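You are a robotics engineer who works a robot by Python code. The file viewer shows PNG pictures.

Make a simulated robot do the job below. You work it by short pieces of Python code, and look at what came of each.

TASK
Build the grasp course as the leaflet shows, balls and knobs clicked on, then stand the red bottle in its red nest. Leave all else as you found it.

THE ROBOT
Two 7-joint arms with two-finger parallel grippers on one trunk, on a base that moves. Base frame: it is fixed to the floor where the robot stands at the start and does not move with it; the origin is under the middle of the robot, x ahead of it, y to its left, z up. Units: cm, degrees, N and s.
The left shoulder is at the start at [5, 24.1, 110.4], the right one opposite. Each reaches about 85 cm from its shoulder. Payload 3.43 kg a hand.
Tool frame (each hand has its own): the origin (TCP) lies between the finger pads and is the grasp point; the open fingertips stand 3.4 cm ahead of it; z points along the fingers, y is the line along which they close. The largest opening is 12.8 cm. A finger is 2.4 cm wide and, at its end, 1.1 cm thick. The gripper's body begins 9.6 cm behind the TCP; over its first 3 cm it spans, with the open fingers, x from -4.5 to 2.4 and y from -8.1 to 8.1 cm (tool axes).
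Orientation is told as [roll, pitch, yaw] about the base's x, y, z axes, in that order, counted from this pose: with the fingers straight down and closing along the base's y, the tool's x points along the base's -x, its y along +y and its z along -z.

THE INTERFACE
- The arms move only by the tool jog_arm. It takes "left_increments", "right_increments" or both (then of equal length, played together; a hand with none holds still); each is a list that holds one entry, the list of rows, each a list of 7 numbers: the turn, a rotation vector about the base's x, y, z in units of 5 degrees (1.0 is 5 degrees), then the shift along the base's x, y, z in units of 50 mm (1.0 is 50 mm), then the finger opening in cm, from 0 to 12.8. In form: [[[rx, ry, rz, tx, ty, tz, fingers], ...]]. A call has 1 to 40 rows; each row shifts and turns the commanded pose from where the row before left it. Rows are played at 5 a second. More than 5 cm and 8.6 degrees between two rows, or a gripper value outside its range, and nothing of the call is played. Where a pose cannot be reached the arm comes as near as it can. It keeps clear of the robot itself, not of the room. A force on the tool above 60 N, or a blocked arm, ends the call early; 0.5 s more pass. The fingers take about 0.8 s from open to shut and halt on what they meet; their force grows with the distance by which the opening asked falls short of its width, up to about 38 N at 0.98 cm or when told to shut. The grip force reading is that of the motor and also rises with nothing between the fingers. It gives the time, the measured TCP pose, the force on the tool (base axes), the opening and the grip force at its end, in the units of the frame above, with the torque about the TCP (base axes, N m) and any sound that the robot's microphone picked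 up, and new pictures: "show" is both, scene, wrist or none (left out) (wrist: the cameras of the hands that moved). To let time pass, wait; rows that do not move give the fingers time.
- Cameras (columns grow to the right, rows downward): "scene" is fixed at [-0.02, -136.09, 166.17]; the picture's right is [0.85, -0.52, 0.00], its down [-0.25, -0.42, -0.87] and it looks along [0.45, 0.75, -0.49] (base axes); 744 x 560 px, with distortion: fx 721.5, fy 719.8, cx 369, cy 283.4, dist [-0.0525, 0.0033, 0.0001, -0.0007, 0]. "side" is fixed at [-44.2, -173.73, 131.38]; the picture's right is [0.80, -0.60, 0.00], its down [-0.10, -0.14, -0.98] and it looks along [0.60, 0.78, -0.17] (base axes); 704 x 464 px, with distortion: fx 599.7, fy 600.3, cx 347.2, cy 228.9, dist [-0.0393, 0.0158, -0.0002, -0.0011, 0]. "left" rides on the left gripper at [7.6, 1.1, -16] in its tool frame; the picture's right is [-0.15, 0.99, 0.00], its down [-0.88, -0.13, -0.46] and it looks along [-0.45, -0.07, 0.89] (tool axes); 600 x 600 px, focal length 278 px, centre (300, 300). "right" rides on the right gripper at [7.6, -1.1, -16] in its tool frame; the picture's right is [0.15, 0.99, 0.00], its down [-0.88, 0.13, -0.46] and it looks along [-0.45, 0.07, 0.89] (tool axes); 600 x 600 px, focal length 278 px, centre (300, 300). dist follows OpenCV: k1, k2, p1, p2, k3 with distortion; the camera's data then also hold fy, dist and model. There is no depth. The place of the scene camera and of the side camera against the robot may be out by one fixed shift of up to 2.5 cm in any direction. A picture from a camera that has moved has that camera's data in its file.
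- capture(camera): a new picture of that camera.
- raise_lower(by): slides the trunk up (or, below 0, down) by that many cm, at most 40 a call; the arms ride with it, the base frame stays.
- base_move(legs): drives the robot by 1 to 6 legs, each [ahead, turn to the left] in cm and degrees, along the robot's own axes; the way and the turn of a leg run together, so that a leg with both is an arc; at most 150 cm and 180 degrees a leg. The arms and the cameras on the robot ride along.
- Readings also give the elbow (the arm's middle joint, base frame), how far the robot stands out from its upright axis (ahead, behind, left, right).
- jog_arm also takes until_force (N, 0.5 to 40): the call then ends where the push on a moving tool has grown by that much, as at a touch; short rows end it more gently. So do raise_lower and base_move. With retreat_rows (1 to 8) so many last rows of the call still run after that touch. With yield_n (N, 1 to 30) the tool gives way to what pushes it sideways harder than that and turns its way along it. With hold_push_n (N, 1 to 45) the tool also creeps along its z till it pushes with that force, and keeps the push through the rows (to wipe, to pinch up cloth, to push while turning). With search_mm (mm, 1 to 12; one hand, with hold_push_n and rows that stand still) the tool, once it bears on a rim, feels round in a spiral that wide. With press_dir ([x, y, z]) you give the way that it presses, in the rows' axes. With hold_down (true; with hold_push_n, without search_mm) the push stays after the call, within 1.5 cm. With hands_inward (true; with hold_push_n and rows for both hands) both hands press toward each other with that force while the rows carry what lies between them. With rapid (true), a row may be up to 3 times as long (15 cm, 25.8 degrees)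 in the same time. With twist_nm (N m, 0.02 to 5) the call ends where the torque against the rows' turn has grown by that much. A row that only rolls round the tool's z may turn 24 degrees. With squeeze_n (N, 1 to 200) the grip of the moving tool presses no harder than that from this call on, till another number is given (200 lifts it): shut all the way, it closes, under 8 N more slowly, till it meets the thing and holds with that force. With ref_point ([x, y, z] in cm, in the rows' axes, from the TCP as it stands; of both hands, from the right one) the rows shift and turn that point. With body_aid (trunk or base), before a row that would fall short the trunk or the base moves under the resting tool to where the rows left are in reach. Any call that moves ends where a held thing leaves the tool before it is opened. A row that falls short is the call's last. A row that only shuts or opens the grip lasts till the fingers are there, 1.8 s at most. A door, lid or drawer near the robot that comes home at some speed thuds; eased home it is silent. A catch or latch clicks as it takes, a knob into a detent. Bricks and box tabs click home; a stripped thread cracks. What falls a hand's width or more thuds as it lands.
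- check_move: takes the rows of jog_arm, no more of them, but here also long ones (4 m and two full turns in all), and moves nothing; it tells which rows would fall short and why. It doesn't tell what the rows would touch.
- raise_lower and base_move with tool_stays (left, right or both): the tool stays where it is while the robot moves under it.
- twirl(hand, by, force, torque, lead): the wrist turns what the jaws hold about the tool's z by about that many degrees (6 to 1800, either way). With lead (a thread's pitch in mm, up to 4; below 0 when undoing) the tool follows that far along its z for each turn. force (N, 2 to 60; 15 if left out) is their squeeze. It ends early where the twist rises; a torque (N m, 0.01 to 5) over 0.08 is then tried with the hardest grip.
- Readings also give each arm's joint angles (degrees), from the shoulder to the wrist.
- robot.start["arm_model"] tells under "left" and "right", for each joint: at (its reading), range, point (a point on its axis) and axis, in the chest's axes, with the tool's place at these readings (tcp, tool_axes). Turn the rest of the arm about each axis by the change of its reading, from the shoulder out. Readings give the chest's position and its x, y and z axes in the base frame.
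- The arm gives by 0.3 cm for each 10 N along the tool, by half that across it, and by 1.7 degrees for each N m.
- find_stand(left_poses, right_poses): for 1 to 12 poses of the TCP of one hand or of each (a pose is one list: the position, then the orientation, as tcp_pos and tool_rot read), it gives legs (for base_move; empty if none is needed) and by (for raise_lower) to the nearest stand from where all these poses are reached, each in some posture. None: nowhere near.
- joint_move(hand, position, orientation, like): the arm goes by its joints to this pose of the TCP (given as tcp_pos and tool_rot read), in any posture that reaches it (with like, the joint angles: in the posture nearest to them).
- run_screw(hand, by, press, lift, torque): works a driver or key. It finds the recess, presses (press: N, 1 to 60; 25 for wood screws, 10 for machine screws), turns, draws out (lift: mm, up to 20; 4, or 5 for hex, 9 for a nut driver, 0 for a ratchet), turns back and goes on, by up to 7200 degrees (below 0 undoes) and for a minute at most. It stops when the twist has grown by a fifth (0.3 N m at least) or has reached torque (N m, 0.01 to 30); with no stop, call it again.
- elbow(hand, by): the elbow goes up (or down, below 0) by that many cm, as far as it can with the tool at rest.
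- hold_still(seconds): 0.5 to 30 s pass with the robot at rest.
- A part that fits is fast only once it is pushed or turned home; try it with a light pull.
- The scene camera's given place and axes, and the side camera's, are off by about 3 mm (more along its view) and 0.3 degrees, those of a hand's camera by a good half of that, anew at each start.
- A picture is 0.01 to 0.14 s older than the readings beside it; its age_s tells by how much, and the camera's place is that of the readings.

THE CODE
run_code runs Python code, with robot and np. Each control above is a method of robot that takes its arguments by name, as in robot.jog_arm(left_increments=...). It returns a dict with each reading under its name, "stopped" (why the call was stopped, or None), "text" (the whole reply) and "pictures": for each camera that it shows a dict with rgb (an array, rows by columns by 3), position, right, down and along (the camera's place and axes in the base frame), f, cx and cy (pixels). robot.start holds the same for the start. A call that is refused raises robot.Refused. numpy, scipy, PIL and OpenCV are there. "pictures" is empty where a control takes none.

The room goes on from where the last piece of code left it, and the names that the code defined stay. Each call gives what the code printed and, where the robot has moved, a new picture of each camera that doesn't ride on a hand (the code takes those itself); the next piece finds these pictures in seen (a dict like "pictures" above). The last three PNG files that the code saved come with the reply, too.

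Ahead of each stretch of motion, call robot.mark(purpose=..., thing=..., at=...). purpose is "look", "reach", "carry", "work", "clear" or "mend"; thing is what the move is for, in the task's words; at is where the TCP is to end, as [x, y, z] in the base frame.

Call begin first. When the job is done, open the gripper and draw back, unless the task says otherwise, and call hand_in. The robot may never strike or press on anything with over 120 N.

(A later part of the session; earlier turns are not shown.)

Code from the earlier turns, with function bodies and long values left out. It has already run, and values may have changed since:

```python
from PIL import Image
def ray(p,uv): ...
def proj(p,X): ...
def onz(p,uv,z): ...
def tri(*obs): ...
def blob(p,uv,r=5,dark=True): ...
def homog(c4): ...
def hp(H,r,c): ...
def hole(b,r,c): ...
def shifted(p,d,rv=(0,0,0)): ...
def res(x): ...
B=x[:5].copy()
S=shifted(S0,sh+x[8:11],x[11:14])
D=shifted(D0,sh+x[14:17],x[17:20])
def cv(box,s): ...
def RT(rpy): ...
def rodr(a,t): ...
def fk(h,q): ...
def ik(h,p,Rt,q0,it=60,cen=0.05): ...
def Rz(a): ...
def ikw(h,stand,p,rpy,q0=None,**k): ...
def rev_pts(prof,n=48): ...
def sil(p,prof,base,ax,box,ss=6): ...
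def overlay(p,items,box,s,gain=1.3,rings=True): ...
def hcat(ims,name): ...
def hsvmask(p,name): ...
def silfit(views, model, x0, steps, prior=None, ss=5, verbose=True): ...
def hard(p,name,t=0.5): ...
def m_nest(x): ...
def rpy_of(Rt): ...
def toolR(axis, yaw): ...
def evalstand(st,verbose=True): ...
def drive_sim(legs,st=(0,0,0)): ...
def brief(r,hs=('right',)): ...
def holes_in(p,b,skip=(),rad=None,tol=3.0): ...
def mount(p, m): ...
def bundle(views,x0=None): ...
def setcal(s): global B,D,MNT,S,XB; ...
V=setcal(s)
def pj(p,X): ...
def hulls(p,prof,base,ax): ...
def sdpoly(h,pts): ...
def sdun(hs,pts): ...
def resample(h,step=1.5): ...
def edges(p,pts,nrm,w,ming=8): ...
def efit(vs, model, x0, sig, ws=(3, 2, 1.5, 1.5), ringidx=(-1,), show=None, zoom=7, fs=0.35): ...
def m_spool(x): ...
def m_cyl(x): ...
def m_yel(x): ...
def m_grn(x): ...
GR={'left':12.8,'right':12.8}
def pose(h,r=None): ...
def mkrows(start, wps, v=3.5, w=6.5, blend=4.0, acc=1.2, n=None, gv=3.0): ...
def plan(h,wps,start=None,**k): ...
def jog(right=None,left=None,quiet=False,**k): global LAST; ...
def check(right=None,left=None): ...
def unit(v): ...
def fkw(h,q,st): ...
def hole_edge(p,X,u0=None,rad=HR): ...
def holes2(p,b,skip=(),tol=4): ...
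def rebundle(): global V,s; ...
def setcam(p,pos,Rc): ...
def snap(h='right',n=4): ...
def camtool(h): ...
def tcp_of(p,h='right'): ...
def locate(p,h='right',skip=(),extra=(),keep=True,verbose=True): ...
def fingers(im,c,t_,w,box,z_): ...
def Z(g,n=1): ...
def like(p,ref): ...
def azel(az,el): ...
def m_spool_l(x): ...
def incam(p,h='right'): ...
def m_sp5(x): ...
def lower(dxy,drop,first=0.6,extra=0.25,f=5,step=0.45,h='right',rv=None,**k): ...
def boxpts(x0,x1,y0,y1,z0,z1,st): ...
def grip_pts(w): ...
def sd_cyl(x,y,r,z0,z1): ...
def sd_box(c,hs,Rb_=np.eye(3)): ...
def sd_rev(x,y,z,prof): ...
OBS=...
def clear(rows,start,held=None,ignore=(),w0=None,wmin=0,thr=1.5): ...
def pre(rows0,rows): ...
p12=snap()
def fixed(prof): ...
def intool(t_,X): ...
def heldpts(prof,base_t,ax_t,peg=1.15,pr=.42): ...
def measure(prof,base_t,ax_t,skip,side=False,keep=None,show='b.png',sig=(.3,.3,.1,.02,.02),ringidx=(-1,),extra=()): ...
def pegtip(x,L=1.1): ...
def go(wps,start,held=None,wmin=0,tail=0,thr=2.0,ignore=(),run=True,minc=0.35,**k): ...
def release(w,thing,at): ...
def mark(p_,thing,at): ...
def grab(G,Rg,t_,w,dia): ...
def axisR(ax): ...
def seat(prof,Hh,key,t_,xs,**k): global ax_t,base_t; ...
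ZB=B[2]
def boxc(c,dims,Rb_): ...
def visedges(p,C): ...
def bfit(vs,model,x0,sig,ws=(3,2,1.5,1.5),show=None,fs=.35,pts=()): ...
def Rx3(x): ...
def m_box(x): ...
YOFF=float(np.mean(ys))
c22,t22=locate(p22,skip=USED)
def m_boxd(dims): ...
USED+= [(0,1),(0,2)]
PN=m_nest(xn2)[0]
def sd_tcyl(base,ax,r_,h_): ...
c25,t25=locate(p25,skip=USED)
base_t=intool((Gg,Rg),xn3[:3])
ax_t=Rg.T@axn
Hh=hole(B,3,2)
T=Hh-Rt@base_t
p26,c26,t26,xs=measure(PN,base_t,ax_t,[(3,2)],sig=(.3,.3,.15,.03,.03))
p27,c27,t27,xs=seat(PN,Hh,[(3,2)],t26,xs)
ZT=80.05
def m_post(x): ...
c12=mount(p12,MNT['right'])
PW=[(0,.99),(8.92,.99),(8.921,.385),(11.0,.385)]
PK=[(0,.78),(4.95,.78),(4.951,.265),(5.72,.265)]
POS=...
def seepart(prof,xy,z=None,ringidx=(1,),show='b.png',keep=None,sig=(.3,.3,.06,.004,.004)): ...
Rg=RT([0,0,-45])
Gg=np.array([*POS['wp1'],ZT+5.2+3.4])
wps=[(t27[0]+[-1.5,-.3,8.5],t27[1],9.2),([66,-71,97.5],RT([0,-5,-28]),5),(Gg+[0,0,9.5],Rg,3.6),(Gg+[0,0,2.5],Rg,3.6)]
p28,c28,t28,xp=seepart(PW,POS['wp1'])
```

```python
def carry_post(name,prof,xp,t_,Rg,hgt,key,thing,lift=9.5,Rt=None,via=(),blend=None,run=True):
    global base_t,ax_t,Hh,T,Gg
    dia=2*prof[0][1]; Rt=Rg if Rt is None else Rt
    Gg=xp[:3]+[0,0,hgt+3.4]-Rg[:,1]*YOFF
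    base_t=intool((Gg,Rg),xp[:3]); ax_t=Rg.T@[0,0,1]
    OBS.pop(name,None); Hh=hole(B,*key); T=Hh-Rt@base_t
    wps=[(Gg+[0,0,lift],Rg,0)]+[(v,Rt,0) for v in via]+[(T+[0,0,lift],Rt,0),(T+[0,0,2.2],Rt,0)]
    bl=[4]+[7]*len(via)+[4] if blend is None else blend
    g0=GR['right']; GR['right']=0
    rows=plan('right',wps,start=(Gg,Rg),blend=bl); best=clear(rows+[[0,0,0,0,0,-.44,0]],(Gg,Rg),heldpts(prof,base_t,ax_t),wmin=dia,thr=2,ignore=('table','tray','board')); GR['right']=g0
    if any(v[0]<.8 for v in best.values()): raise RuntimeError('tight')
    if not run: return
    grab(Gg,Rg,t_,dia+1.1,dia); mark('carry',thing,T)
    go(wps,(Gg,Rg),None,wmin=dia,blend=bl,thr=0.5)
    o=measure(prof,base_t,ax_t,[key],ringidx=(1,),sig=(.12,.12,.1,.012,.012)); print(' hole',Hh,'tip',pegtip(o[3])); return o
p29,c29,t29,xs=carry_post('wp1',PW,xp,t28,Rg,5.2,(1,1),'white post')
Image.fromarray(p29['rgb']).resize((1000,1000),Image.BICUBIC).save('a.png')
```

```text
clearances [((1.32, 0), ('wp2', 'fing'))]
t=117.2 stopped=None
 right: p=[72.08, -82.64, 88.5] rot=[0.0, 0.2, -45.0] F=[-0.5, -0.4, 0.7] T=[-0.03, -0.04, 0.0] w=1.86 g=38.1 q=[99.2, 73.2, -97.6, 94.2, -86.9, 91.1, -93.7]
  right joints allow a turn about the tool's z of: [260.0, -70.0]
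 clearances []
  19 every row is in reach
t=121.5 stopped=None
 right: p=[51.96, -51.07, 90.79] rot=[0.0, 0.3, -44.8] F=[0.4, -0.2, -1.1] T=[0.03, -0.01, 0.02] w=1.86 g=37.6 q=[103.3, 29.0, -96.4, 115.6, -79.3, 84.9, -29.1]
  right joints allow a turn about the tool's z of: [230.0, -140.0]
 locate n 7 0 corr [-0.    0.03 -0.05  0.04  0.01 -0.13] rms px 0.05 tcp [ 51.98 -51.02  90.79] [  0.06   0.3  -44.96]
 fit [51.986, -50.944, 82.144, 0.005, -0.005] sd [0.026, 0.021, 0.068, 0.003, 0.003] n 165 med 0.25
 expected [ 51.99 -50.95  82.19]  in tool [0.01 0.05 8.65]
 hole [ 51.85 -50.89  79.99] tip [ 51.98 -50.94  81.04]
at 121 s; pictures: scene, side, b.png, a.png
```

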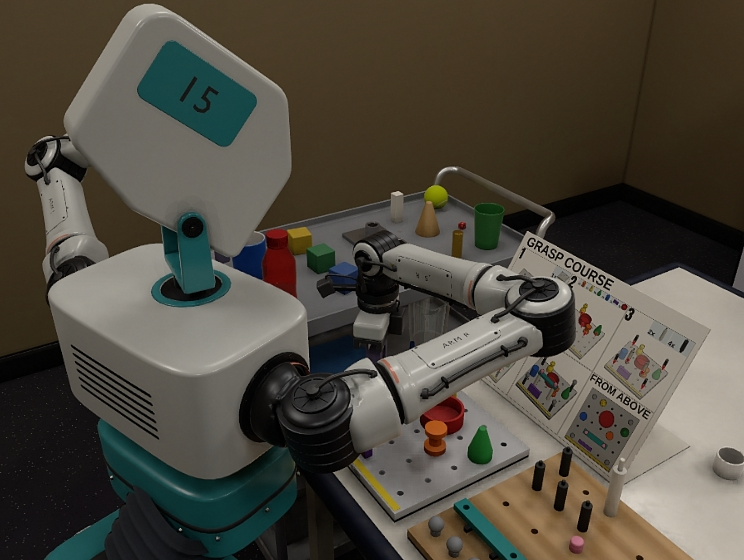

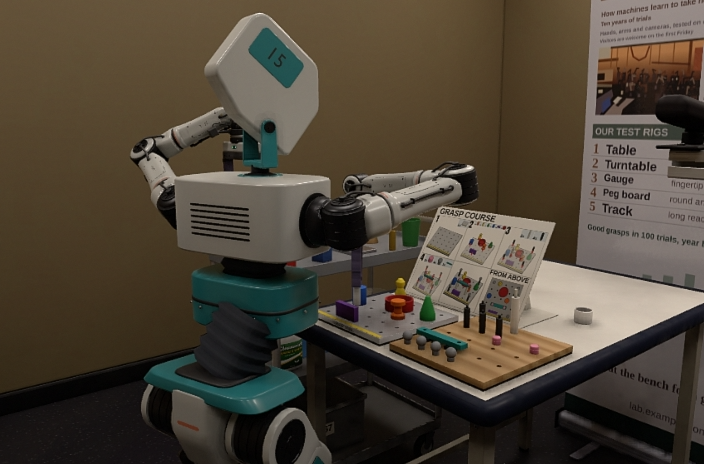

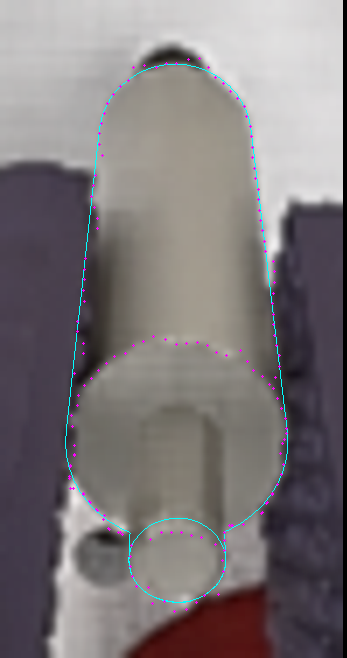

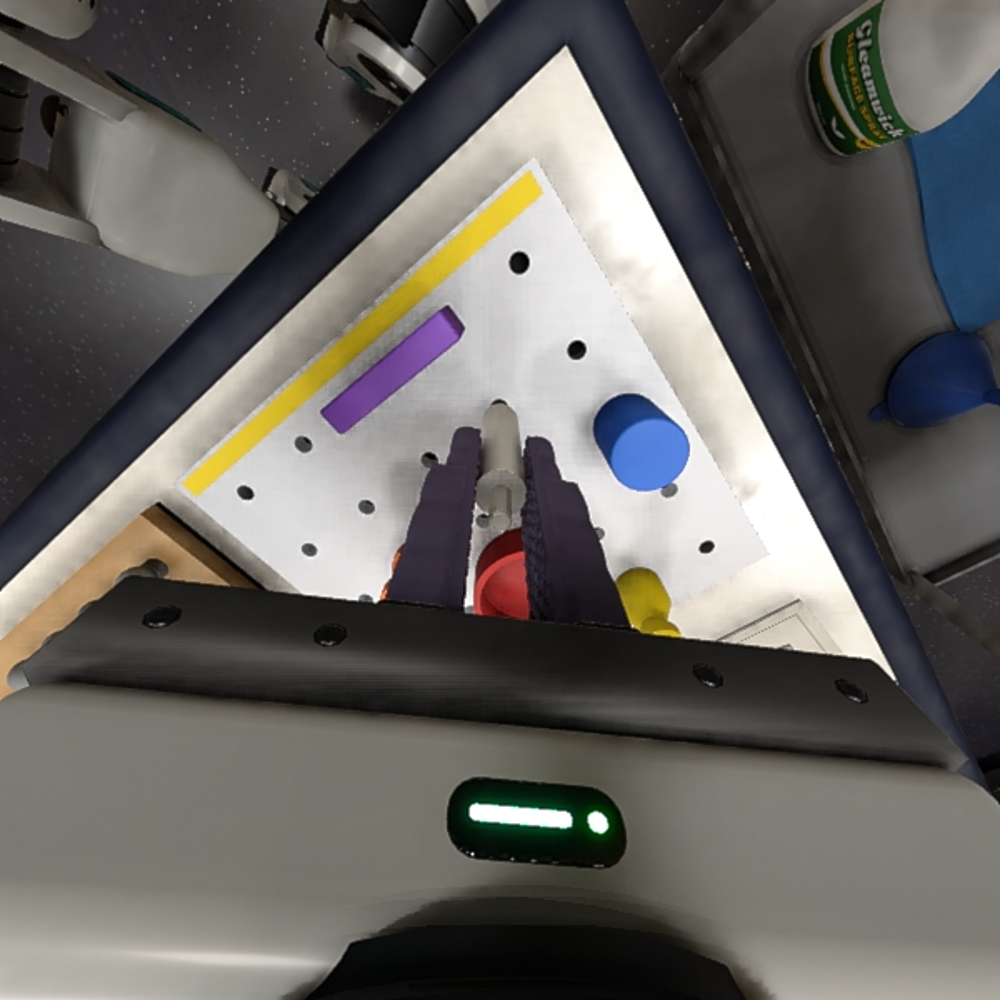

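```python
def seat_post(prof,key,name,t_,xs):
    o=seat(prof,Hh,[key],t_,xs,ringidx=(1,),sig=(.12,.12,.1,.012,.012))
    if abs(o[3][2]-Hh[2])>.25 or np.linalg.norm(o[3][:2]-Hh[:2])>.2: raise RuntimeError('not seated')
    USED.append(key); OBS[name]=sd_rev(*Hh,prof); return o
def next_post(t_,name,prof,hgt,Rg,up,thing_old,thing_new,w=3.4,via=(),high=None):
    global Gg
    Gg=np.array([*POS[name],ZT+hgt+3.4]); GR['right']=w
    high=prof[-1][0]-hgt+2.8 if high is None else high
    wps=[(t_[0]+[0,0,up],t_[1],w)]+[(v,Rg,w) for v in via]+[(Gg+[0,0,high],Rg,w),(Gg+[0,0,2.5],Rg,w)]
    bl=[2]+[7]*len(via)+[2.2]
    rows=plan('right',wps,start=t_,blend=bl); best=clear(rows+[[0,0,0,0,0,-.5,w]],t_,thr=1.6,ignore=('table','tray','board'))
    t=robot.check_move(right_increments=[rows])['text']
    if any(v[0]<.55 for v in best.values()) or 'every row' not in t: GR['right']=0; raise RuntimeError('tight '+t)
    release(w,thing_old,t_[0]+[0,0,up]); mark('reach',thing_new,Gg)
    r=jog(rows)
    if r['stopped']: raise RuntimeError(r['stopped'])
    return seepart(prof,POS[name])
p30,c30,t30,xs=seat_post(PW,(1,1),'W11',t29,xs)
p31,c31,t31,xp=next_post(t30,'wp2',PW,5.2,Rg,8.5,'white post','white post',w=3.6)
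```

```text
t=123.0 stopped=stopped in row 5 (right hand): the force on the tool changed by as much as was asked; the commanded pose now lies on the row's line, as far along as the tool got
 right: p=[51.59, -50.87, 89.83] rot=[0.0, 0.3, -44.8] F=[0.7, -0.5, 0.9] T=[-0.01, 0.01, -0.02] w=1.86 g=38.1 q=[102.3, 28.7, -97.0, 116.1, -80.6, 84.1, -28.2]
  right joints allow a turn about the tool's z of: [230.0, -140.0]
  stopped in row 5 (right hand): the force on the tool changed by as much as was asked; the commanded pose now lies on the row's line, as far along as the tool got
 dropped 0.96 of 2.15
 locate n 7 0 corr [-0.01 -0.03 -0.   -0.01  0.   -0.05] rms px 0.03 tcp [ 51.63 -50.94  89.8 ] [  0.03   0.3  -44.91]
 fit [51.641, -50.88, 81.127, 0.004, -0.004] sd [0.022, 0.019, 0.066, 0.003, 0.002] n 169 med 0.2
 expected [ 51.62 -50.87  81.16]  in tool [-0.01  0.05  8.68]
 off hole [-0.21  0.01  1.14]
Traceback (most recent call last):
  File "code58", line 19, in <module>
    p30,c30,t30,xs=seat_post(PW,(1,1),'W11',t29,xs)
                   ~~~~~~~~~^^^^^^^^^^^^^^^^^^^^^^^
  File "code58", line 4, in seat_post
    if abs(o[3][2]-Hh[2])>.25 or np.linalg.norm(o[3][:2]-Hh[:2])>.2: raise RuntimeError('not seated')
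                                                                     ^^^^^^^^^^^^^^^^^^^^^^^^^^^^^^^^
RuntimeError: not seated
at 123 s; pictures: scene, side
```

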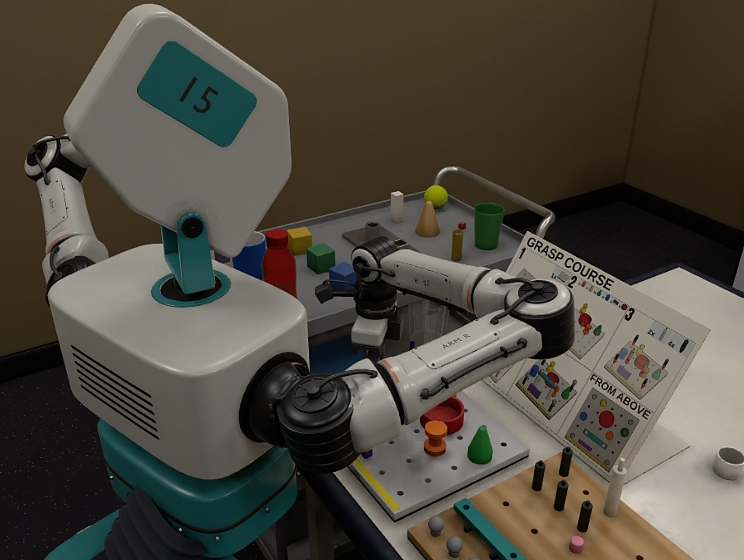

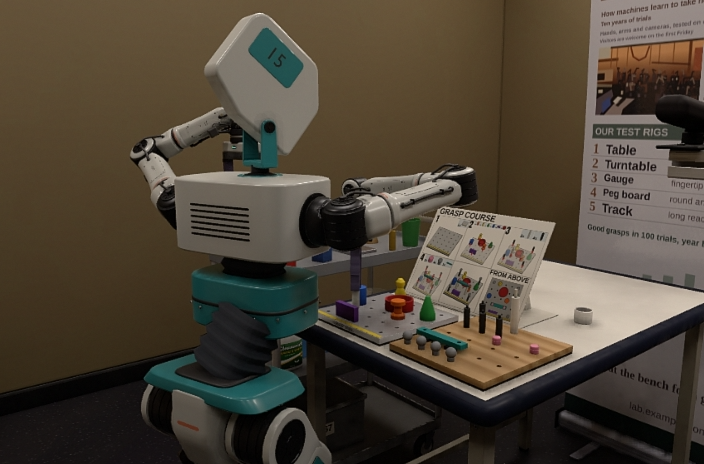

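```python
_plan=plan
def plan(h,wps,start=None,settle=0,**k):
    rows=_plan(h,wps,start=start,**k); return rows+Z(rows[-1][6],settle)
rows=[[0,0,0,0.21/5,0,0.12/5,0],[0,0,0,0,0,-0.15/5,0]]+[[0,0,0,0,0,-0.34/5,0]]*4
r=jog(rows,until_force=5)
p30,c30,t30,xs=measure(PW,base_t,ax_t,[(1,1)],ringidx=(1,),sig=(.12,.12,.1,.012,.012),show=None); print(xs[:3]-Hh)
```

```text
t=124.4 stopped=None
 right: p=[51.92, -50.96, 88.51] rot=[0.0, 0.3, -45.0] F=[-1.3, 0.0, 2.1] T=[-0.02, -0.02, 0.02] w=1.86 g=37.9 q=[100.9, 28.6, -98.0, 115.8, -82.3, 83.2, -28.5]
  right joints allow a turn about the tool's z of: [200.0, -140.0]
 locate n 7 0 corr [-0.02  0.05  0.08 -0.    0.02 -0.01] rms px 0.04 tcp [ 51.89 -50.94  88.65] [  0.01   0.3  -44.97]
 fit [51.915, -50.883, 79.969, 0.003, -0.002] sd [0.022, 0.019, 0.066, 0.003, 0.002] n 168 med 0.19
 expected [ 51.89 -50.86  80.  ]  in tool [-0.02  0.05  8.68]
[ 0.07  0.01 -0.02]
at 124 s; pictures: scene, side
```

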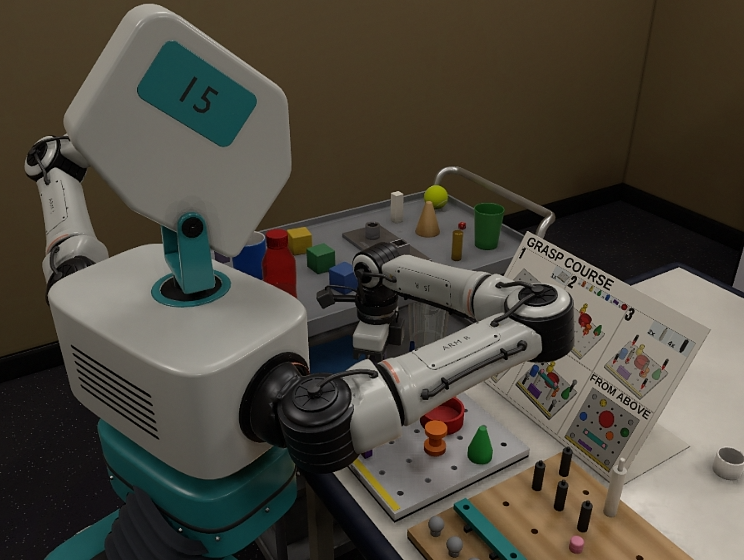

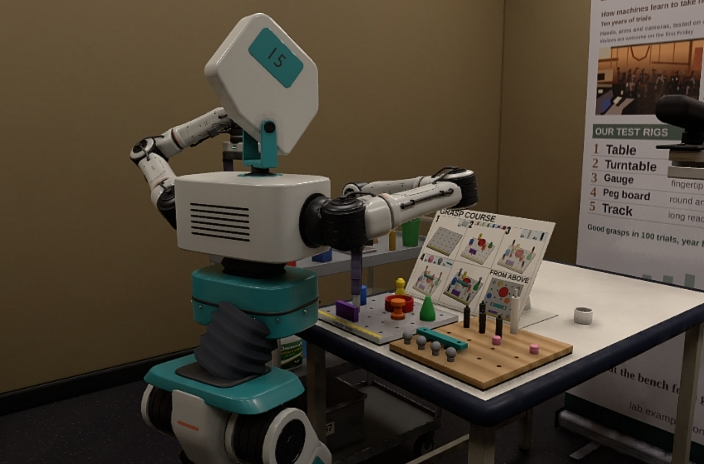

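```python
USED.append((1,1)); OBS['W11']=sd_rev(*Hh,PW)
def plan(h,wps,start=None,settle=None,**k):
    rows=_plan(h,wps,start=start,**k)
    if settle is None: settle=2 if len(rows)>9 else 0
    return rows+Z(rows[-1][6],settle)
p31,c31,t31,xp=next_post(t30,'wp2',PW,5.2,Rg,8.5,'white post','white post',w=3.6)
if np.linalg.norm(xp[:2]-POS['wp2'])>.3: raise RuntimeError('moved')
p32,c32,t32,xs=carry_post('wp2',PW,xp,t31,Rg,5.2,(1,3),'white post')
print('cmd',T+[0,0,2.2])
```

```text
clearances [((0.82, 2), ('W11', 'fing')), ((0.83, 22), ('wp2', 'fing'))]
t=129.7 stopped=None
 right: p=[72.06, -87.59, 90.87] rot=[0.0, -0.2, -45.4] F=[-0.3, -0.6, 0.4] T=[-0.02, 0.01, 0.02] w=3.53 g=0.1 q=[102.0, 78.4, -96.4, 92.0, -87.5, 95.0, -100.6]
  right joints allow a turn about the tool's z of: [270.0, -70.0]
 locate n 1 0 corr [-0.03 -0.06 -0.03 -0.05  0.02  0.01] rms px 0.02 tcp [ 72.05 -87.69  90.87] [  0.02  -0.18 -45.36]
 fit [72.115, -87.519, 80.011, 0.002, 0.001] sd [0.021, 0.019, 0.051, 0.002, 0.002] n 154 med 0.18
 off expected [-0.03  0.03]
 clearances [((1.34, 20), ('orange', 'fing'))]
t=131.9 stopped=None
 right: p=[72.08, -87.47, 88.8] rot=[-0.3, 0.0, -44.8] F=[-1.9, -1.9, -0.3] T=[-0.12, 0.17, 0.02] w=1.84 g=38.3 q=[99.4, 78.0, -97.3, 92.1, -88.2, 92.0, -100.6]
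  right joints allow a turn about the tool's z of: [270.0, -70.0]
 clearances []
  20 every row is in reach
t=136.0 stopped=None
 right: p=[51.94, -61.41, 90.98] rot=[-0.1, 0.0, -44.9] F=[0.0, 0.7, 0.1] T=[0.0, -0.01, 0.02] w=1.85 g=38.3 q=[104.0, 50.2, -95.5, 130.6, -79.9, 88.2, -34.7]
  right joints allow a turn about the tool's z of: [210.0, -130.0]
 locate n 10 0 corr [ 0.04 -0.07 -0.06 -0.03  0.01 -0.03] rms px 0.06 tcp [ 51.98 -61.51  90.93] [ -0.01  -0.09 -44.91]
 fit [52.055, -61.547, 82.198, 0.003, 0.001] sd [0.027, 0.02, 0.066, 0.003, 0.002] n 164 med 0.28
 expected [ 52.02 -61.49  82.33]  in tool [-0.06  0.03  8.73]
 hole [ 51.96 -61.69  79.99] tip [ 52.05 -61.55  81.1 ]
cmd [ 51.93 -61.72  90.79]
at 136 s; pictures: scene, side, b.png
```

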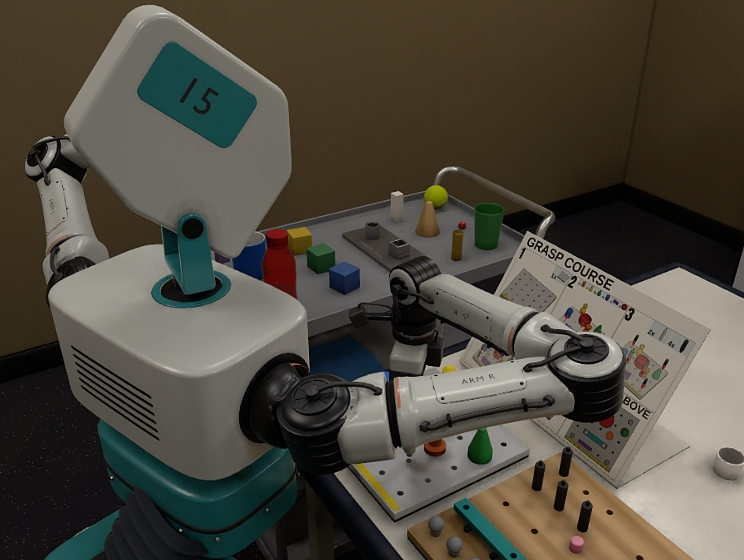

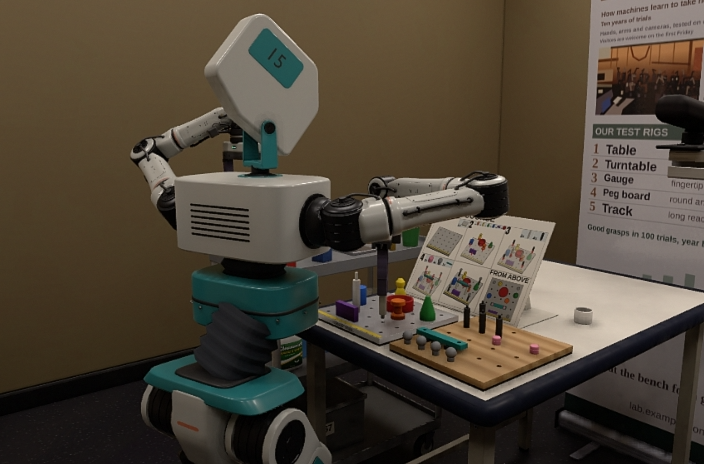

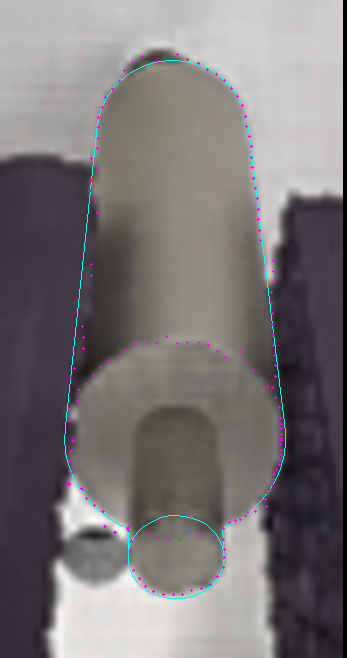

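```python
def seat_post(prof,key,name,t_,xs):
    global base_t,ax_t
    kw=dict(ringidx=(1,),sig=(.12,.12,.1,.012,.012),show=None)
    d_=Hh-pegtip(xs); base_t=intool(t_,xs[:3]); ax_t=t_[1].T@unit([xs[3],xs[4],1])
    dz=xs[2]-Hh[2]-1.15-0.4
    jog([[0,0,0,d_[0]*.6/5,d_[1]*.6/5,-dz/10,0],[0,0,0,d_[0]*.4/5,d_[1]*.4/5,-dz/10,0]],quiet=True)
    p,c,t_,xs=measure(prof,base_t,ax_t,[key],**kw); d_=Hh-pegtip(xs); print(' residual',d_)
    r=lower(d_[:2]*.8,xs[2]-Hh[2],first=.25,step=.4)
    o=measure(prof,base_t,ax_t,[key],**kw); print(' off hole',o[3][:3]-Hh)
    if abs(o[3][2]-Hh[2])>.25 or np.linalg.norm(o[3][:2]-Hh[:2])>.2: raise RuntimeError('not seated')
    USED.append(key); OBS[name]=sd_rev(*Hh,prof); return o
p33,c33,t33,xs=seat_post(PW,(1,3),'W13',t32,xs)
p34,c34,t34,xp=next_post(t33,'bp2',PK,2.0,Rg,8.5,'white post','black post',w=3.2,high=7.5)
Image.fromarray(p34['rgb']).resize((1000,1000),Image.BICUBIC).save('a.png')
```

```text
locate n 10 0 corr [-0.08 -0.02  0.03  0.01  0.   -0.05] rms px 0.06 tcp [ 51.94 -61.74  90.28] [  0.07  -0.05 -44.94]
 fit [52.034, -61.772, 81.475, 0.004, -0.002] sd [0.025, 0.02, 0.064, 0.003, 0.002] n 167 med 0.22
 expected [ 52.01 -61.76  81.55]  in tool [-0.08  0.03  8.81]
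 residual [-0.07  0.08 -0.39]
t=138.9 stopped=stopped in row 6 (right hand): the force on the tool changed by as much as was asked; the commanded pose now lies on the row's line, as far along as the tool got
 right: p=[51.88, -61.65, 88.9] rot=[0.0, 0.0, -44.9] F=[0.4, 0.2, 0.2] T=[0.01, -0.01, -0.01] w=1.85 g=38.2 q=[102.1, 50.3, -98.4, 131.6, -83.7, 85.6, -34.1]
  right joints allow a turn about the tool's z of: [220.0, -130.0]
  stopped in row 6 (right hand): the force on the tool changed by as much as was asked; the commanded pose now lies on the row's line, as far along as the tool got
 dropped 1.33 of 1.49
 locate n 11 0 corr [-0.04 -0.02 -0.12  0.02 -0.01 -0.01] rms px 0.06 tcp [ 51.86 -61.66  88.76] [  0.02  -0.07 -44.92]
 fit [51.974, -61.704, 79.955, 0.002, -0.001] sd [0.023, 0.019, 0.064, 0.003, 0.002] n 169 med 0.2
 expected [ 51.93 -61.69  80.03]  in tool [-0.1   0.05  8.81]
 off hole [ 0.02 -0.02 -0.04]
 clearances [((0.57, 2), ('W13', 'fing')), ((0.84, 17), ('bp2', 'fing')), ((1.32, 0), ('orange', 'fing'))]
t=142.9 stopped=None
 right: p=[72.09, -77.49, 87.83] rot=[-0.1, 0.0, -44.9] F=[-0.1, -0.2, 0.6] T=[-0.03, 0.04, 0.03] w=3.26 g=0.1 q=[98.3, 66.8, -98.4, 95.3, -86.9, 88.9, -86.4]
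  right joints allow a turn about the tool's z of: [260.0, -80.0]
 locate n 2 0 corr [-0.02 -0.04  0.   -0.02  0.01  0.01] rms px 0.03 tcp [ 72.12 -77.5   87.83] [ -0.08  -0.   -44.91]
 fit [72.019, -77.583, 80.026, -0.0, 0.001] sd [0.021, 0.018, 0.054, 0.003, 0.003] n 106 med 0.09
 off expected [-0.02 -0.03]
at 143 s; pictures: scene, side, b.png, a.png
```

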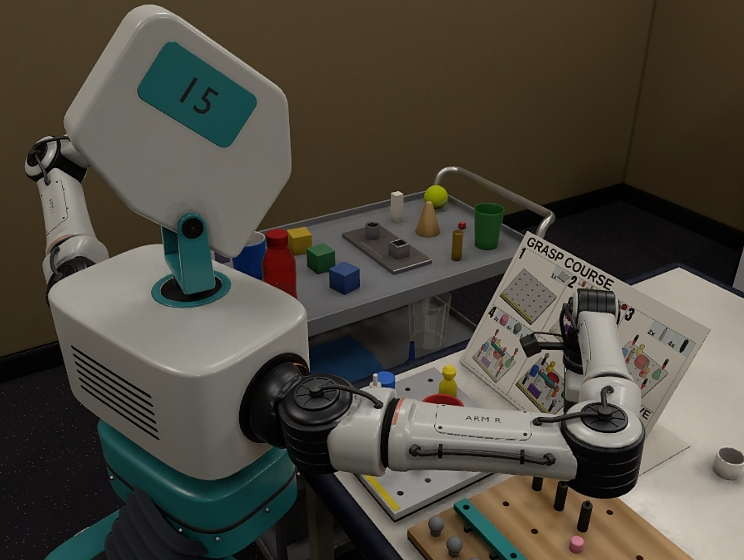

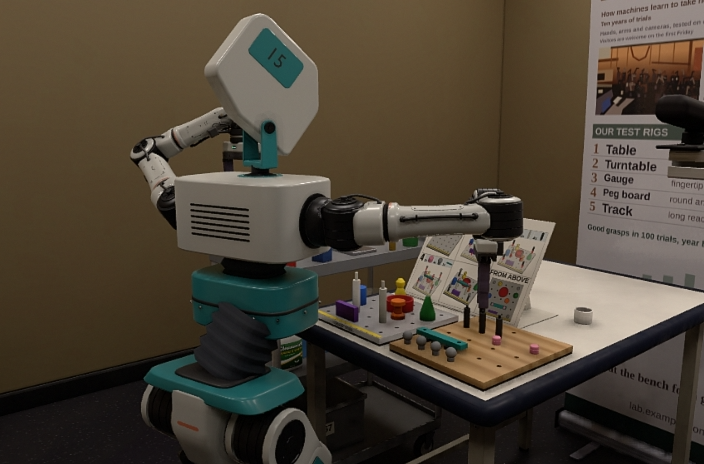

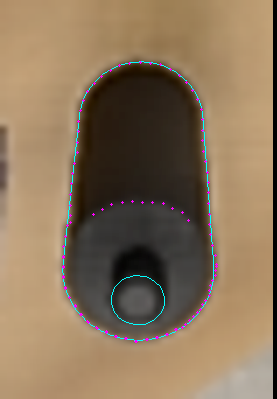

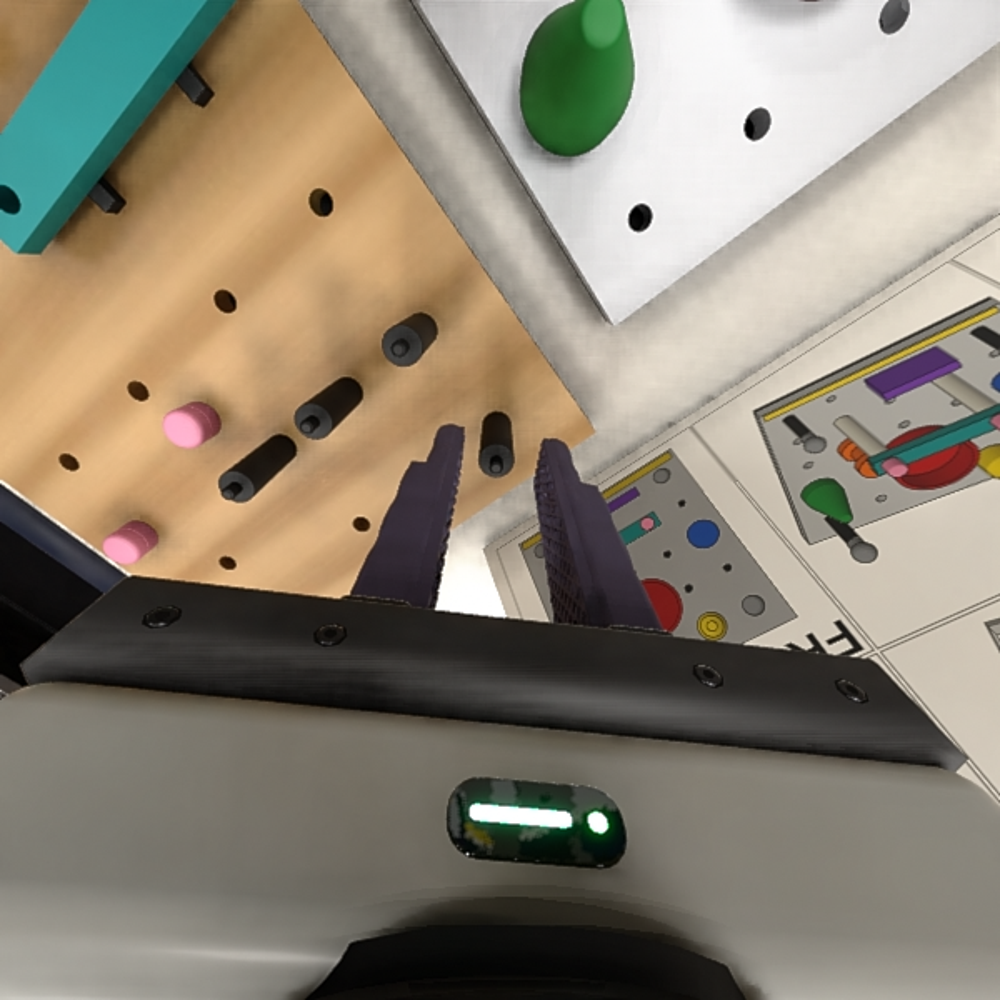

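```python
p35,c35,t35,xs=carry_post('bp2',PK,xp,t34,Rg,2.0,(4,0),'black post',lift=10.5)
print('cmd',T+[0,0,2.2])
Image.fromarray(p35['rgb']).resize((1000,1000),Image.BICUBIC).save('a.png')
```

```text
clearances [((1.39, 20), ('yellow', 'fing'))]
t=144.9 stopped=None
 right: p=[71.94, -77.55, 85.51] rot=[0.0, -0.1, -44.9] F=[0.8, 0.3, -0.9] T=[0.01, -0.05, -0.01] w=1.45 g=37.8 q=[95.6, 67.3, -99.2, 95.9, -88.4, 85.7, -86.2]
  right joints allow a turn about the tool's z of: [250.0, -80.0]
 clearances []
  20 every row is in reach
t=149.1 stopped=None
 right: p=[67.98, -45.39, 87.8] rot=[0.0, 0.0, -44.9] F=[0.3, 0.7, -0.9] T=[-0.03, 0.0, 0.0] w=1.45 g=37.9 q=[95.9, 17.5, -97.0, 73.8, -83.2, 86.5, -58.8]
  right joints allow a turn about the tool's z of: [230.0, -110.0]
 locate n 7 0 corr [-0.02 -0.01 -0.03  0.01  0.05  0.03] rms px 0.03 tcp [ 67.9 -45.4  87.8] [  0.03  -0.03 -44.91]
 fit [67.955, -45.367, 82.371, 0.001, -0.0] sd [0.033, 0.032, 0.079, 0.006, 0.006] n 115 med 0.34
 expected [ 67.93 -45.37  82.4 ]  in tool [-0.01  0.06  5.43]
 hole [ 67.99 -45.33  79.99] tip [ 67.95 -45.37  81.27]
cmd [ 67.96 -45.36  87.59]
at 149 s; pictures: scene, side, b.png, a.png
```

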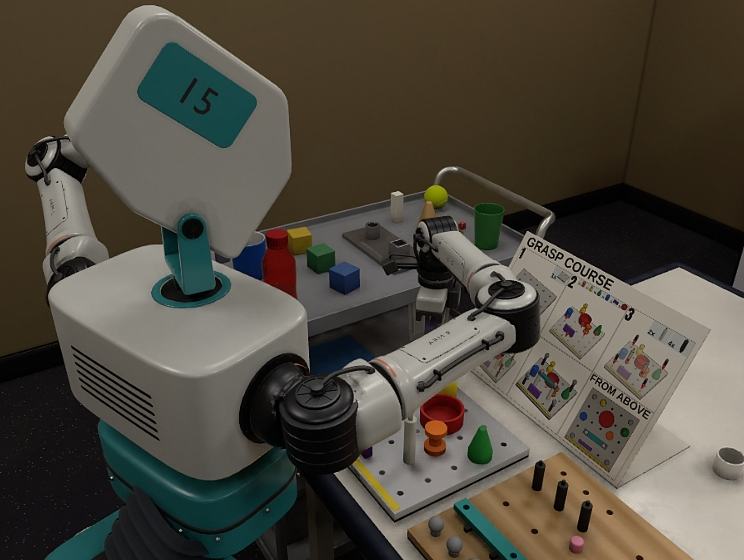

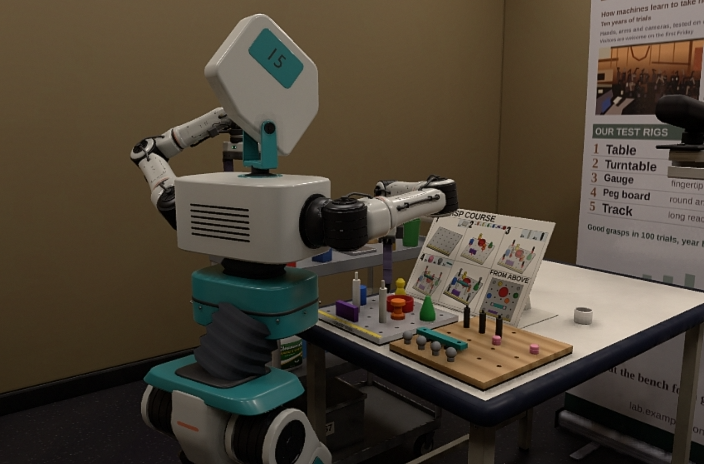

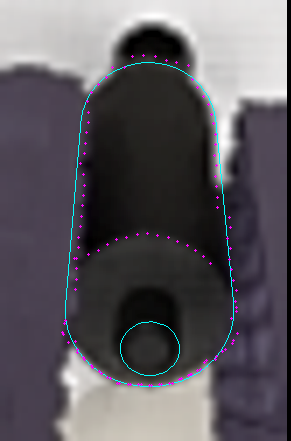

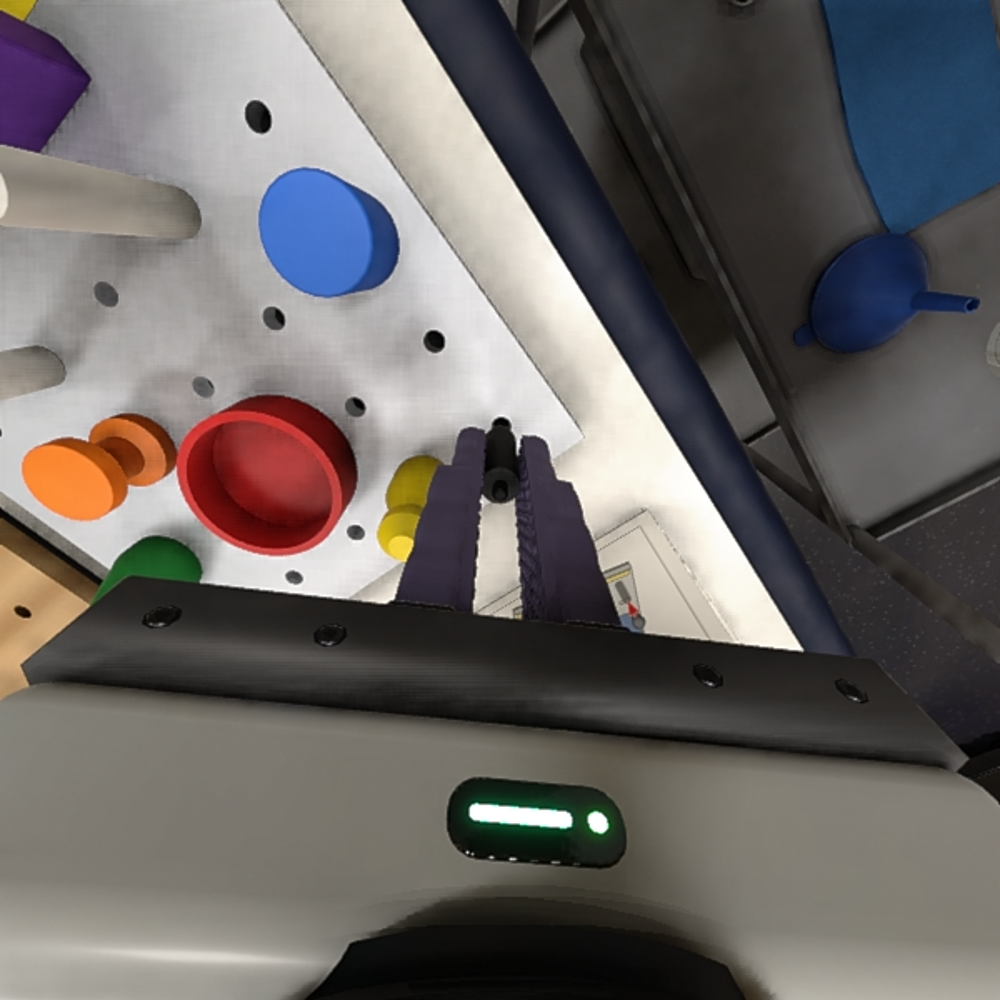

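```python
def seat_post(prof,key,name,t_,xs):
    global base_t,ax_t
    kw=dict(ringidx=(1,),sig=(.08,.08,.1,.008,.008),show=None)
    d_=Hh-pegtip(xs); base_t=intool(t_,xs[:3]); ax_t=t_[1].T@unit([xs[3],xs[4],1])
    first=.6
    if np.linalg.norm(d_[:2])>.09:
        dz=xs[2]-Hh[2]-1.15-0.4; d_=d_*.75; first=.25
        jog([[0,0,0,d_[0]*.6/5,d_[1]*.6/5,-dz/10,0],[0,0,0,d_[0]*.4/5,d_[1]*.4/5,-dz/10,0]],quiet=True)
        p,c,t_,xs=measure(prof,base_t,ax_t,[key],**kw); d_=Hh-pegtip(xs); print(' residual',d_)
    r=lower(d_[:2]*.75,xs[2]-Hh[2],first=first,step=.4)
    o=measure(prof,base_t,ax_t,[key],**kw); print(' off hole',o[3][:3]-Hh)
    if abs(o[3][2]-Hh[2])>.25 or np.linalg.norm(o[3][:2]-Hh[:2])>.2: raise RuntimeError('not seated')
    USED.append(key); OBS[name]=sd_rev(*Hh,prof); return o
def next_post(t_,name,prof,hgt,Rg,up,thing_old,thing_new,w=3.2,wr=2.9,via=(),high=6.5,see=True):
    global Gg
    Gg=np.array([*POS[name],ZT+hgt+3.4]); g0=GR['right']; GR['right']=wr
    wps=[(t_[0]+[0,0,up],t_[1],wr)]+[(v,Rg,w) for v in via]+[(Gg+[0,0,high],Rg,w),(Gg+[0,0,2.5],Rg,w)]
    bl=[2]+[7]*len(via)+[2.2]
    rows=plan('right',wps,start=t_,blend=bl); best=clear(rows+[[0,0,0,0,0,-.5,w]],t_,thr=1.6,ignore=('table','tray','board'))
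    t=robot.check_move(right_increments=[rows])['text']
    if any(v[0]<.55 for v in best.values()) or 'every row' not in t: GR['right']=g0; raise RuntimeError('tight '+t)
    release(wr,thing_old,t_[0]+[0,0,up]); mark('reach',thing_new,Gg)
    r=jog(rows)
    if r['stopped']: raise RuntimeError(r['stopped'])
    if see:
        o=seepart(prof,POS[name])
        if np.linalg.norm(o[3][:2]-POS[name])>.3: raise RuntimeError('moved')
        return o
p36,c36,t36,xs=seat_post(PK,(4,0),'K40',t35,xs)
p37,c37,t37,xp=next_post(t36,'bp1',PK,2.0,Rg,8.5,'black post','black post',high=7.5)
p38,c38,t38,xs=carry_post('bp1',PK,xp,t37,Rg,2.0,(4,4),'black post',lift=4.5,blend=[2.2,1.8])
print('cmd',T+[0,0,2.2])
```

```text
t=151.5 stopped=stopped in row 8 (right hand): the force on the tool changed by as much as was asked; the commanded pose now lies on the row's line, as far along as the tool got
 right: p=[67.87, -45.3, 85.51] rot=[0.0, -0.1, -44.9] F=[-0.1, 0.0, 1.1] T=[0.04, -0.02, 0.01] w=1.45 g=38.2 q=[93.7, 17.4, -98.0, 73.7, -84.8, 84.4, -58.8]
  right joints allow a turn about the tool's z of: [230.0, -110.0]
  stopped in row 8 (right hand): the force on the tool changed by as much as was asked; the commanded pose now lies on the row's line, as far along as the tool got
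 dropped 2.29 of 2.38
 locate n 6 0 corr [ 0.03 -0.03 -0.01  0.01  0.01 -0.01] rms px 0.05 tcp [ 67.9  -45.35  85.47] [  0.03  -0.09 -44.86]
 fit [67.982, -45.345, 80.005, -0.0, 0.005] sd [0.026, 0.022, 0.074, 0.004, 0.004] n 116 med 0.23
 expected [ 67.96 -45.31  80.04]  in tool [-0.05  0.05  5.47]
 off hole [-0.01 -0.02  0.01]
 clearances [((0.61, 1), ('K40', 'fing')), ((0.84, 19), ('bp1', 'fing')), ((1.24, 0), ('yellow', 'fing'))]
t=156.2 stopped=None
 right: p=[65.87, -77.53, 87.93] rot=[0.0, 0.3, -44.8] F=[-0.6, 0.0, 0.1] T=[0.01, -0.01, 0.02] w=3.18 g=0.1 q=[98.2, 74.8, -97.3, 110.7, -87.4, 89.7, -78.9]
  right joints allow a turn about the tool's z of: [250.0, -90.0]
 locate n 4 0 corr [ 0.01 -0.06 -0.03 -0.02  0.   -0.02] rms px 0.05 tcp [ 65.91 -77.66  87.94] [  0.04   0.34 -44.88]
 fit [66.013, -77.657, 80.028, -0.0, 0.001] sd [0.021, 0.018, 0.054, 0.003, 0.003] n 106 med 0.11
 off expected [-0.02 -0.04]
 clearances [((1.19, 8), ('green', 'fing')), ((1.9, 0), ('bp3', 'fing'))]
t=158.7 stopped=None
 right: p=[66.16, -77.74, 85.54] rot=[0.0, 0.1, -45.2] F=[-0.9, -0.1, 0.7] T=[-0.05, 0.08, 0.04] w=1.49 g=38.4 q=[95.3, 74.5, -98.4, 110.4, -89.7, 86.4, -78.6]
  right joints allow a turn about the tool's z of: [250.0, -90.0]
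 clearances []
  8 every row is in reach
t=160.6 stopped=None
 right: p=[68.24, -66.92, 87.67] rot=[0.2, 0.1, -45.2] F=[-0.5, -0.1, -1.0] T=[-0.01, 0.01, 0.01] w=1.49 g=37.6 q=[98.0, 55.4, -98.0, 101.7, -85.8, 87.6, -68.4]
  right joints allow a turn about the tool's z of: [240.0, -100.0]
 locate n 2 0 corr [-0.04 -0.    0.1  -0.01  0.03  0.03] rms px 0.05 tcp [ 68.31 -66.98  87.8 ] [  0.11   0.07 -45.18]
 fit [68.269, -66.864, 82.295, 0.005, 0.006] sd [0.037, 0.031, 0.082, 0.006, 0.006] n 105 med 0.4
 expected [ 68.35 -66.93  82.4 ]  in tool [0.1  0.04 5.51]
 hole [ 68.21 -66.92  79.99] tip [ 68.26 -66.87  81.19]
cmd [ 68.18 -66.95  87.59]
at 161 s; pictures: scene, side, b.png
```

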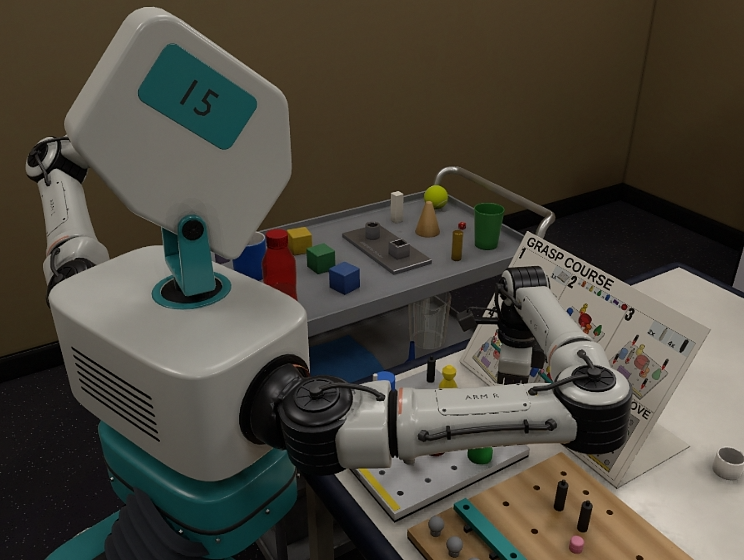

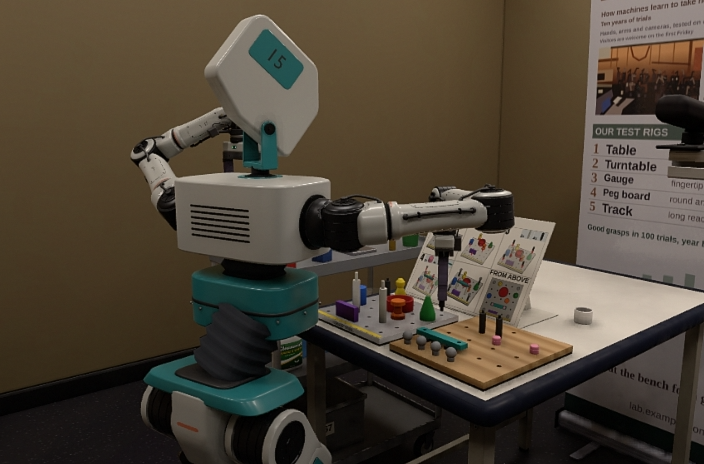

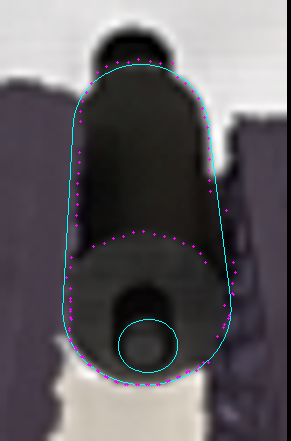

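```python
xs[0]+=0.025; xs[1]-=0.02
p39,c39,t39,xs=seat_post(PK,(4,4),'K44',t38,xs)
p40,c40,t40,xp=next_post(t39,'bp3',PK,2.0,Rg,6.5,'black post','black post',high=6.5)
carry_post('bp3',PK,xp,t40,Rg,2.0,(0,0),'black post',lift=10,via=[[60,-62,95.5],[55,-46,95.5]],blend=[4,6,5,3.5],run=False)
```

```text
t=162.7 stopped=stopped in row 7 (right hand): the force on the tool changed by as much as was asked; the commanded pose now lies on the row's line, as far along as the tool got
 right: p=[68.27, -66.97, 85.56] rot=[0.1, 0.1, -45.1] F=[0.7, -0.5, -0.1] T=[0.0, 0.01, -0.02] w=1.49 g=38.3 q=[95.5, 55.4, -98.7, 102.0, -87.8, 85.2, -68.2]
  right joints allow a turn about the tool's z of: [240.0, -100.0]
  stopped in row 7 (right hand): the force on the tool changed by as much as was asked; the commanded pose now lies on the row's line, as far along as the tool got
 dropped 2.11 of 2.3
 locate n 2 0 corr [-0.06 -0.04 -0.02 -0.02  0.03 -0.02] rms px 0.02 tcp [ 68.22 -67.01  85.51] [  0.08   0.06 -45.14]
 fit [68.218, -66.939, 79.919, 0.003, 0.008] sd [0.027, 0.022, 0.076, 0.004, 0.004] n 104 med 0.22
 expected [ 68.2  -66.92  80.  ]  in tool [0.05 0.04 5.59]
 off hole [ 0.01 -0.02 -0.07]
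 clearances [((0.63, 0), ('K44', 'fing')), ((0.84, 13), ('bp3', 'fing')), ((0.89, 0), ('green', 'fing'))]
t=166.2 stopped=None
 right: p=[66.13, -82.56, 88.16] rot=[-0.1, -0.4, -45.1] F=[0.7, 0.4, -0.8] T=[0.0, 0.02, 0.01] w=3.17 g=0.2 q=[97.1, 81.6, -94.7, 110.1, -88.6, 92.0, -86.0]
  right joints allow a turn about the tool's z of: [250.0, -80.0]
 locate n 2 0 corr [-0.02 -0.01 -0.04 -0.02  0.01  0.02] rms px 0.03 tcp [ 66.07 -82.62  88.1 ] [ -0.15  -0.4  -45.03]
 fit [66.082, -82.663, 80.037, 0.0, 0.001] sd [0.021, 0.018, 0.054, 0.003, 0.003] n 107 med 0.1
 off expected [ 0.01 -0.04]
 clearances [((1.89, 0), ('bp4', 'fing')), ((1.96, 24), ('purple', 'fing'))]
at 166 s; pictures: scene, side, b.png
```

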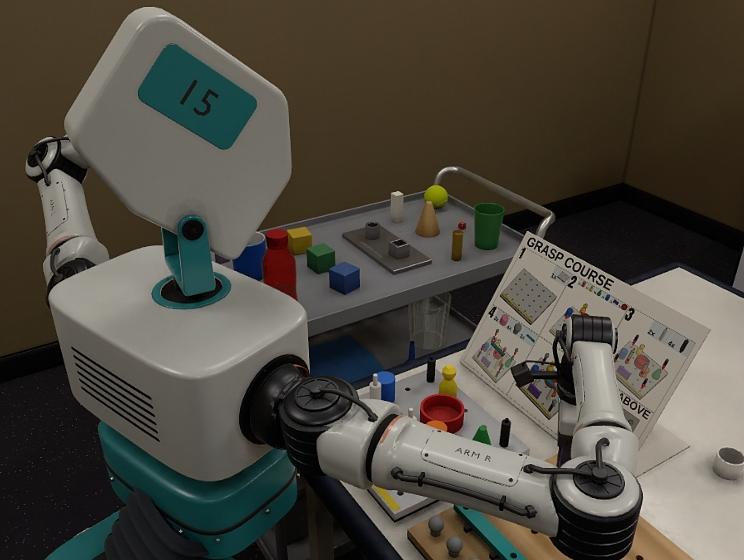

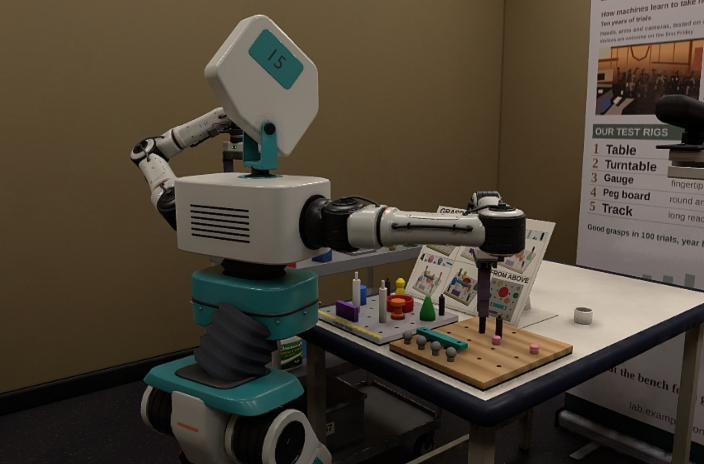

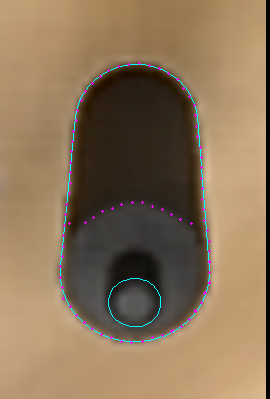

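```python
p41,c41,t41,xs=carry_post('bp3',PK,xp,t40,Rg,2.0,(0,0),'black post',lift=10,via=[[60,-62,95.5],[55,-46,95.5]],blend=[4,6,5,3.5])
print('cmd',T+[0,0,2.2])
Image.fromarray(p41['rgb']).resize((1000,1000),Image.BICUBIC).save('a.png')
```

```text
clearances [((1.89, 0), ('bp4', 'fing')), ((1.96, 24), ('purple', 'fing'))]
t=168.5 stopped=None
 right: p=[66.01, -82.5, 85.37] rot=[0.3, 0.1, -45.0] F=[-0.5, 0.0, 0.8] T=[-0.02, 0.03, -0.01] w=1.45 g=37.6 q=[93.8, 81.9, -96.1, 110.1, -90.2, 87.4, -86.3]
  right joints allow a turn about the tool's z of: [250.0, -80.0]
 clearances []
  24 every row is in reach
t=173.4 stopped=None
 right: p=[46.26, -45.5, 87.44] rot=[0.2, 0.2, -45.0] F=[0.1, 0.3, -0.1] T=[0.0, 0.02, 0.03] w=1.45 g=37.4 q=[99.7, 15.2, -97.1, 113.4, -83.1, 82.0, -17.3]
  right joints allow a turn about the tool's z of: [230.0, -150.0]
 locate n 0 0 corr [0. 0. 0. 0. 0. 0.] rms px None tcp [ 46.31 -45.5   87.44] [  0.14   0.18 -45.04]
 fit [46.392, -45.49, 82.068, 0.003, -0.003] sd [0.035, 0.029, 0.081, 0.006, 0.006] n 112 med 0.33
 expected [ 46.34 -45.45  82.04]  in tool [-0.07  0.06  5.37]
 hole [ 46.4  -45.54  79.99] tip [ 46.39 -45.49  80.97]
cmd [ 46.36 -45.58  87.59]
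at 173 s; pictures: scene, side, b.png, a.png
```

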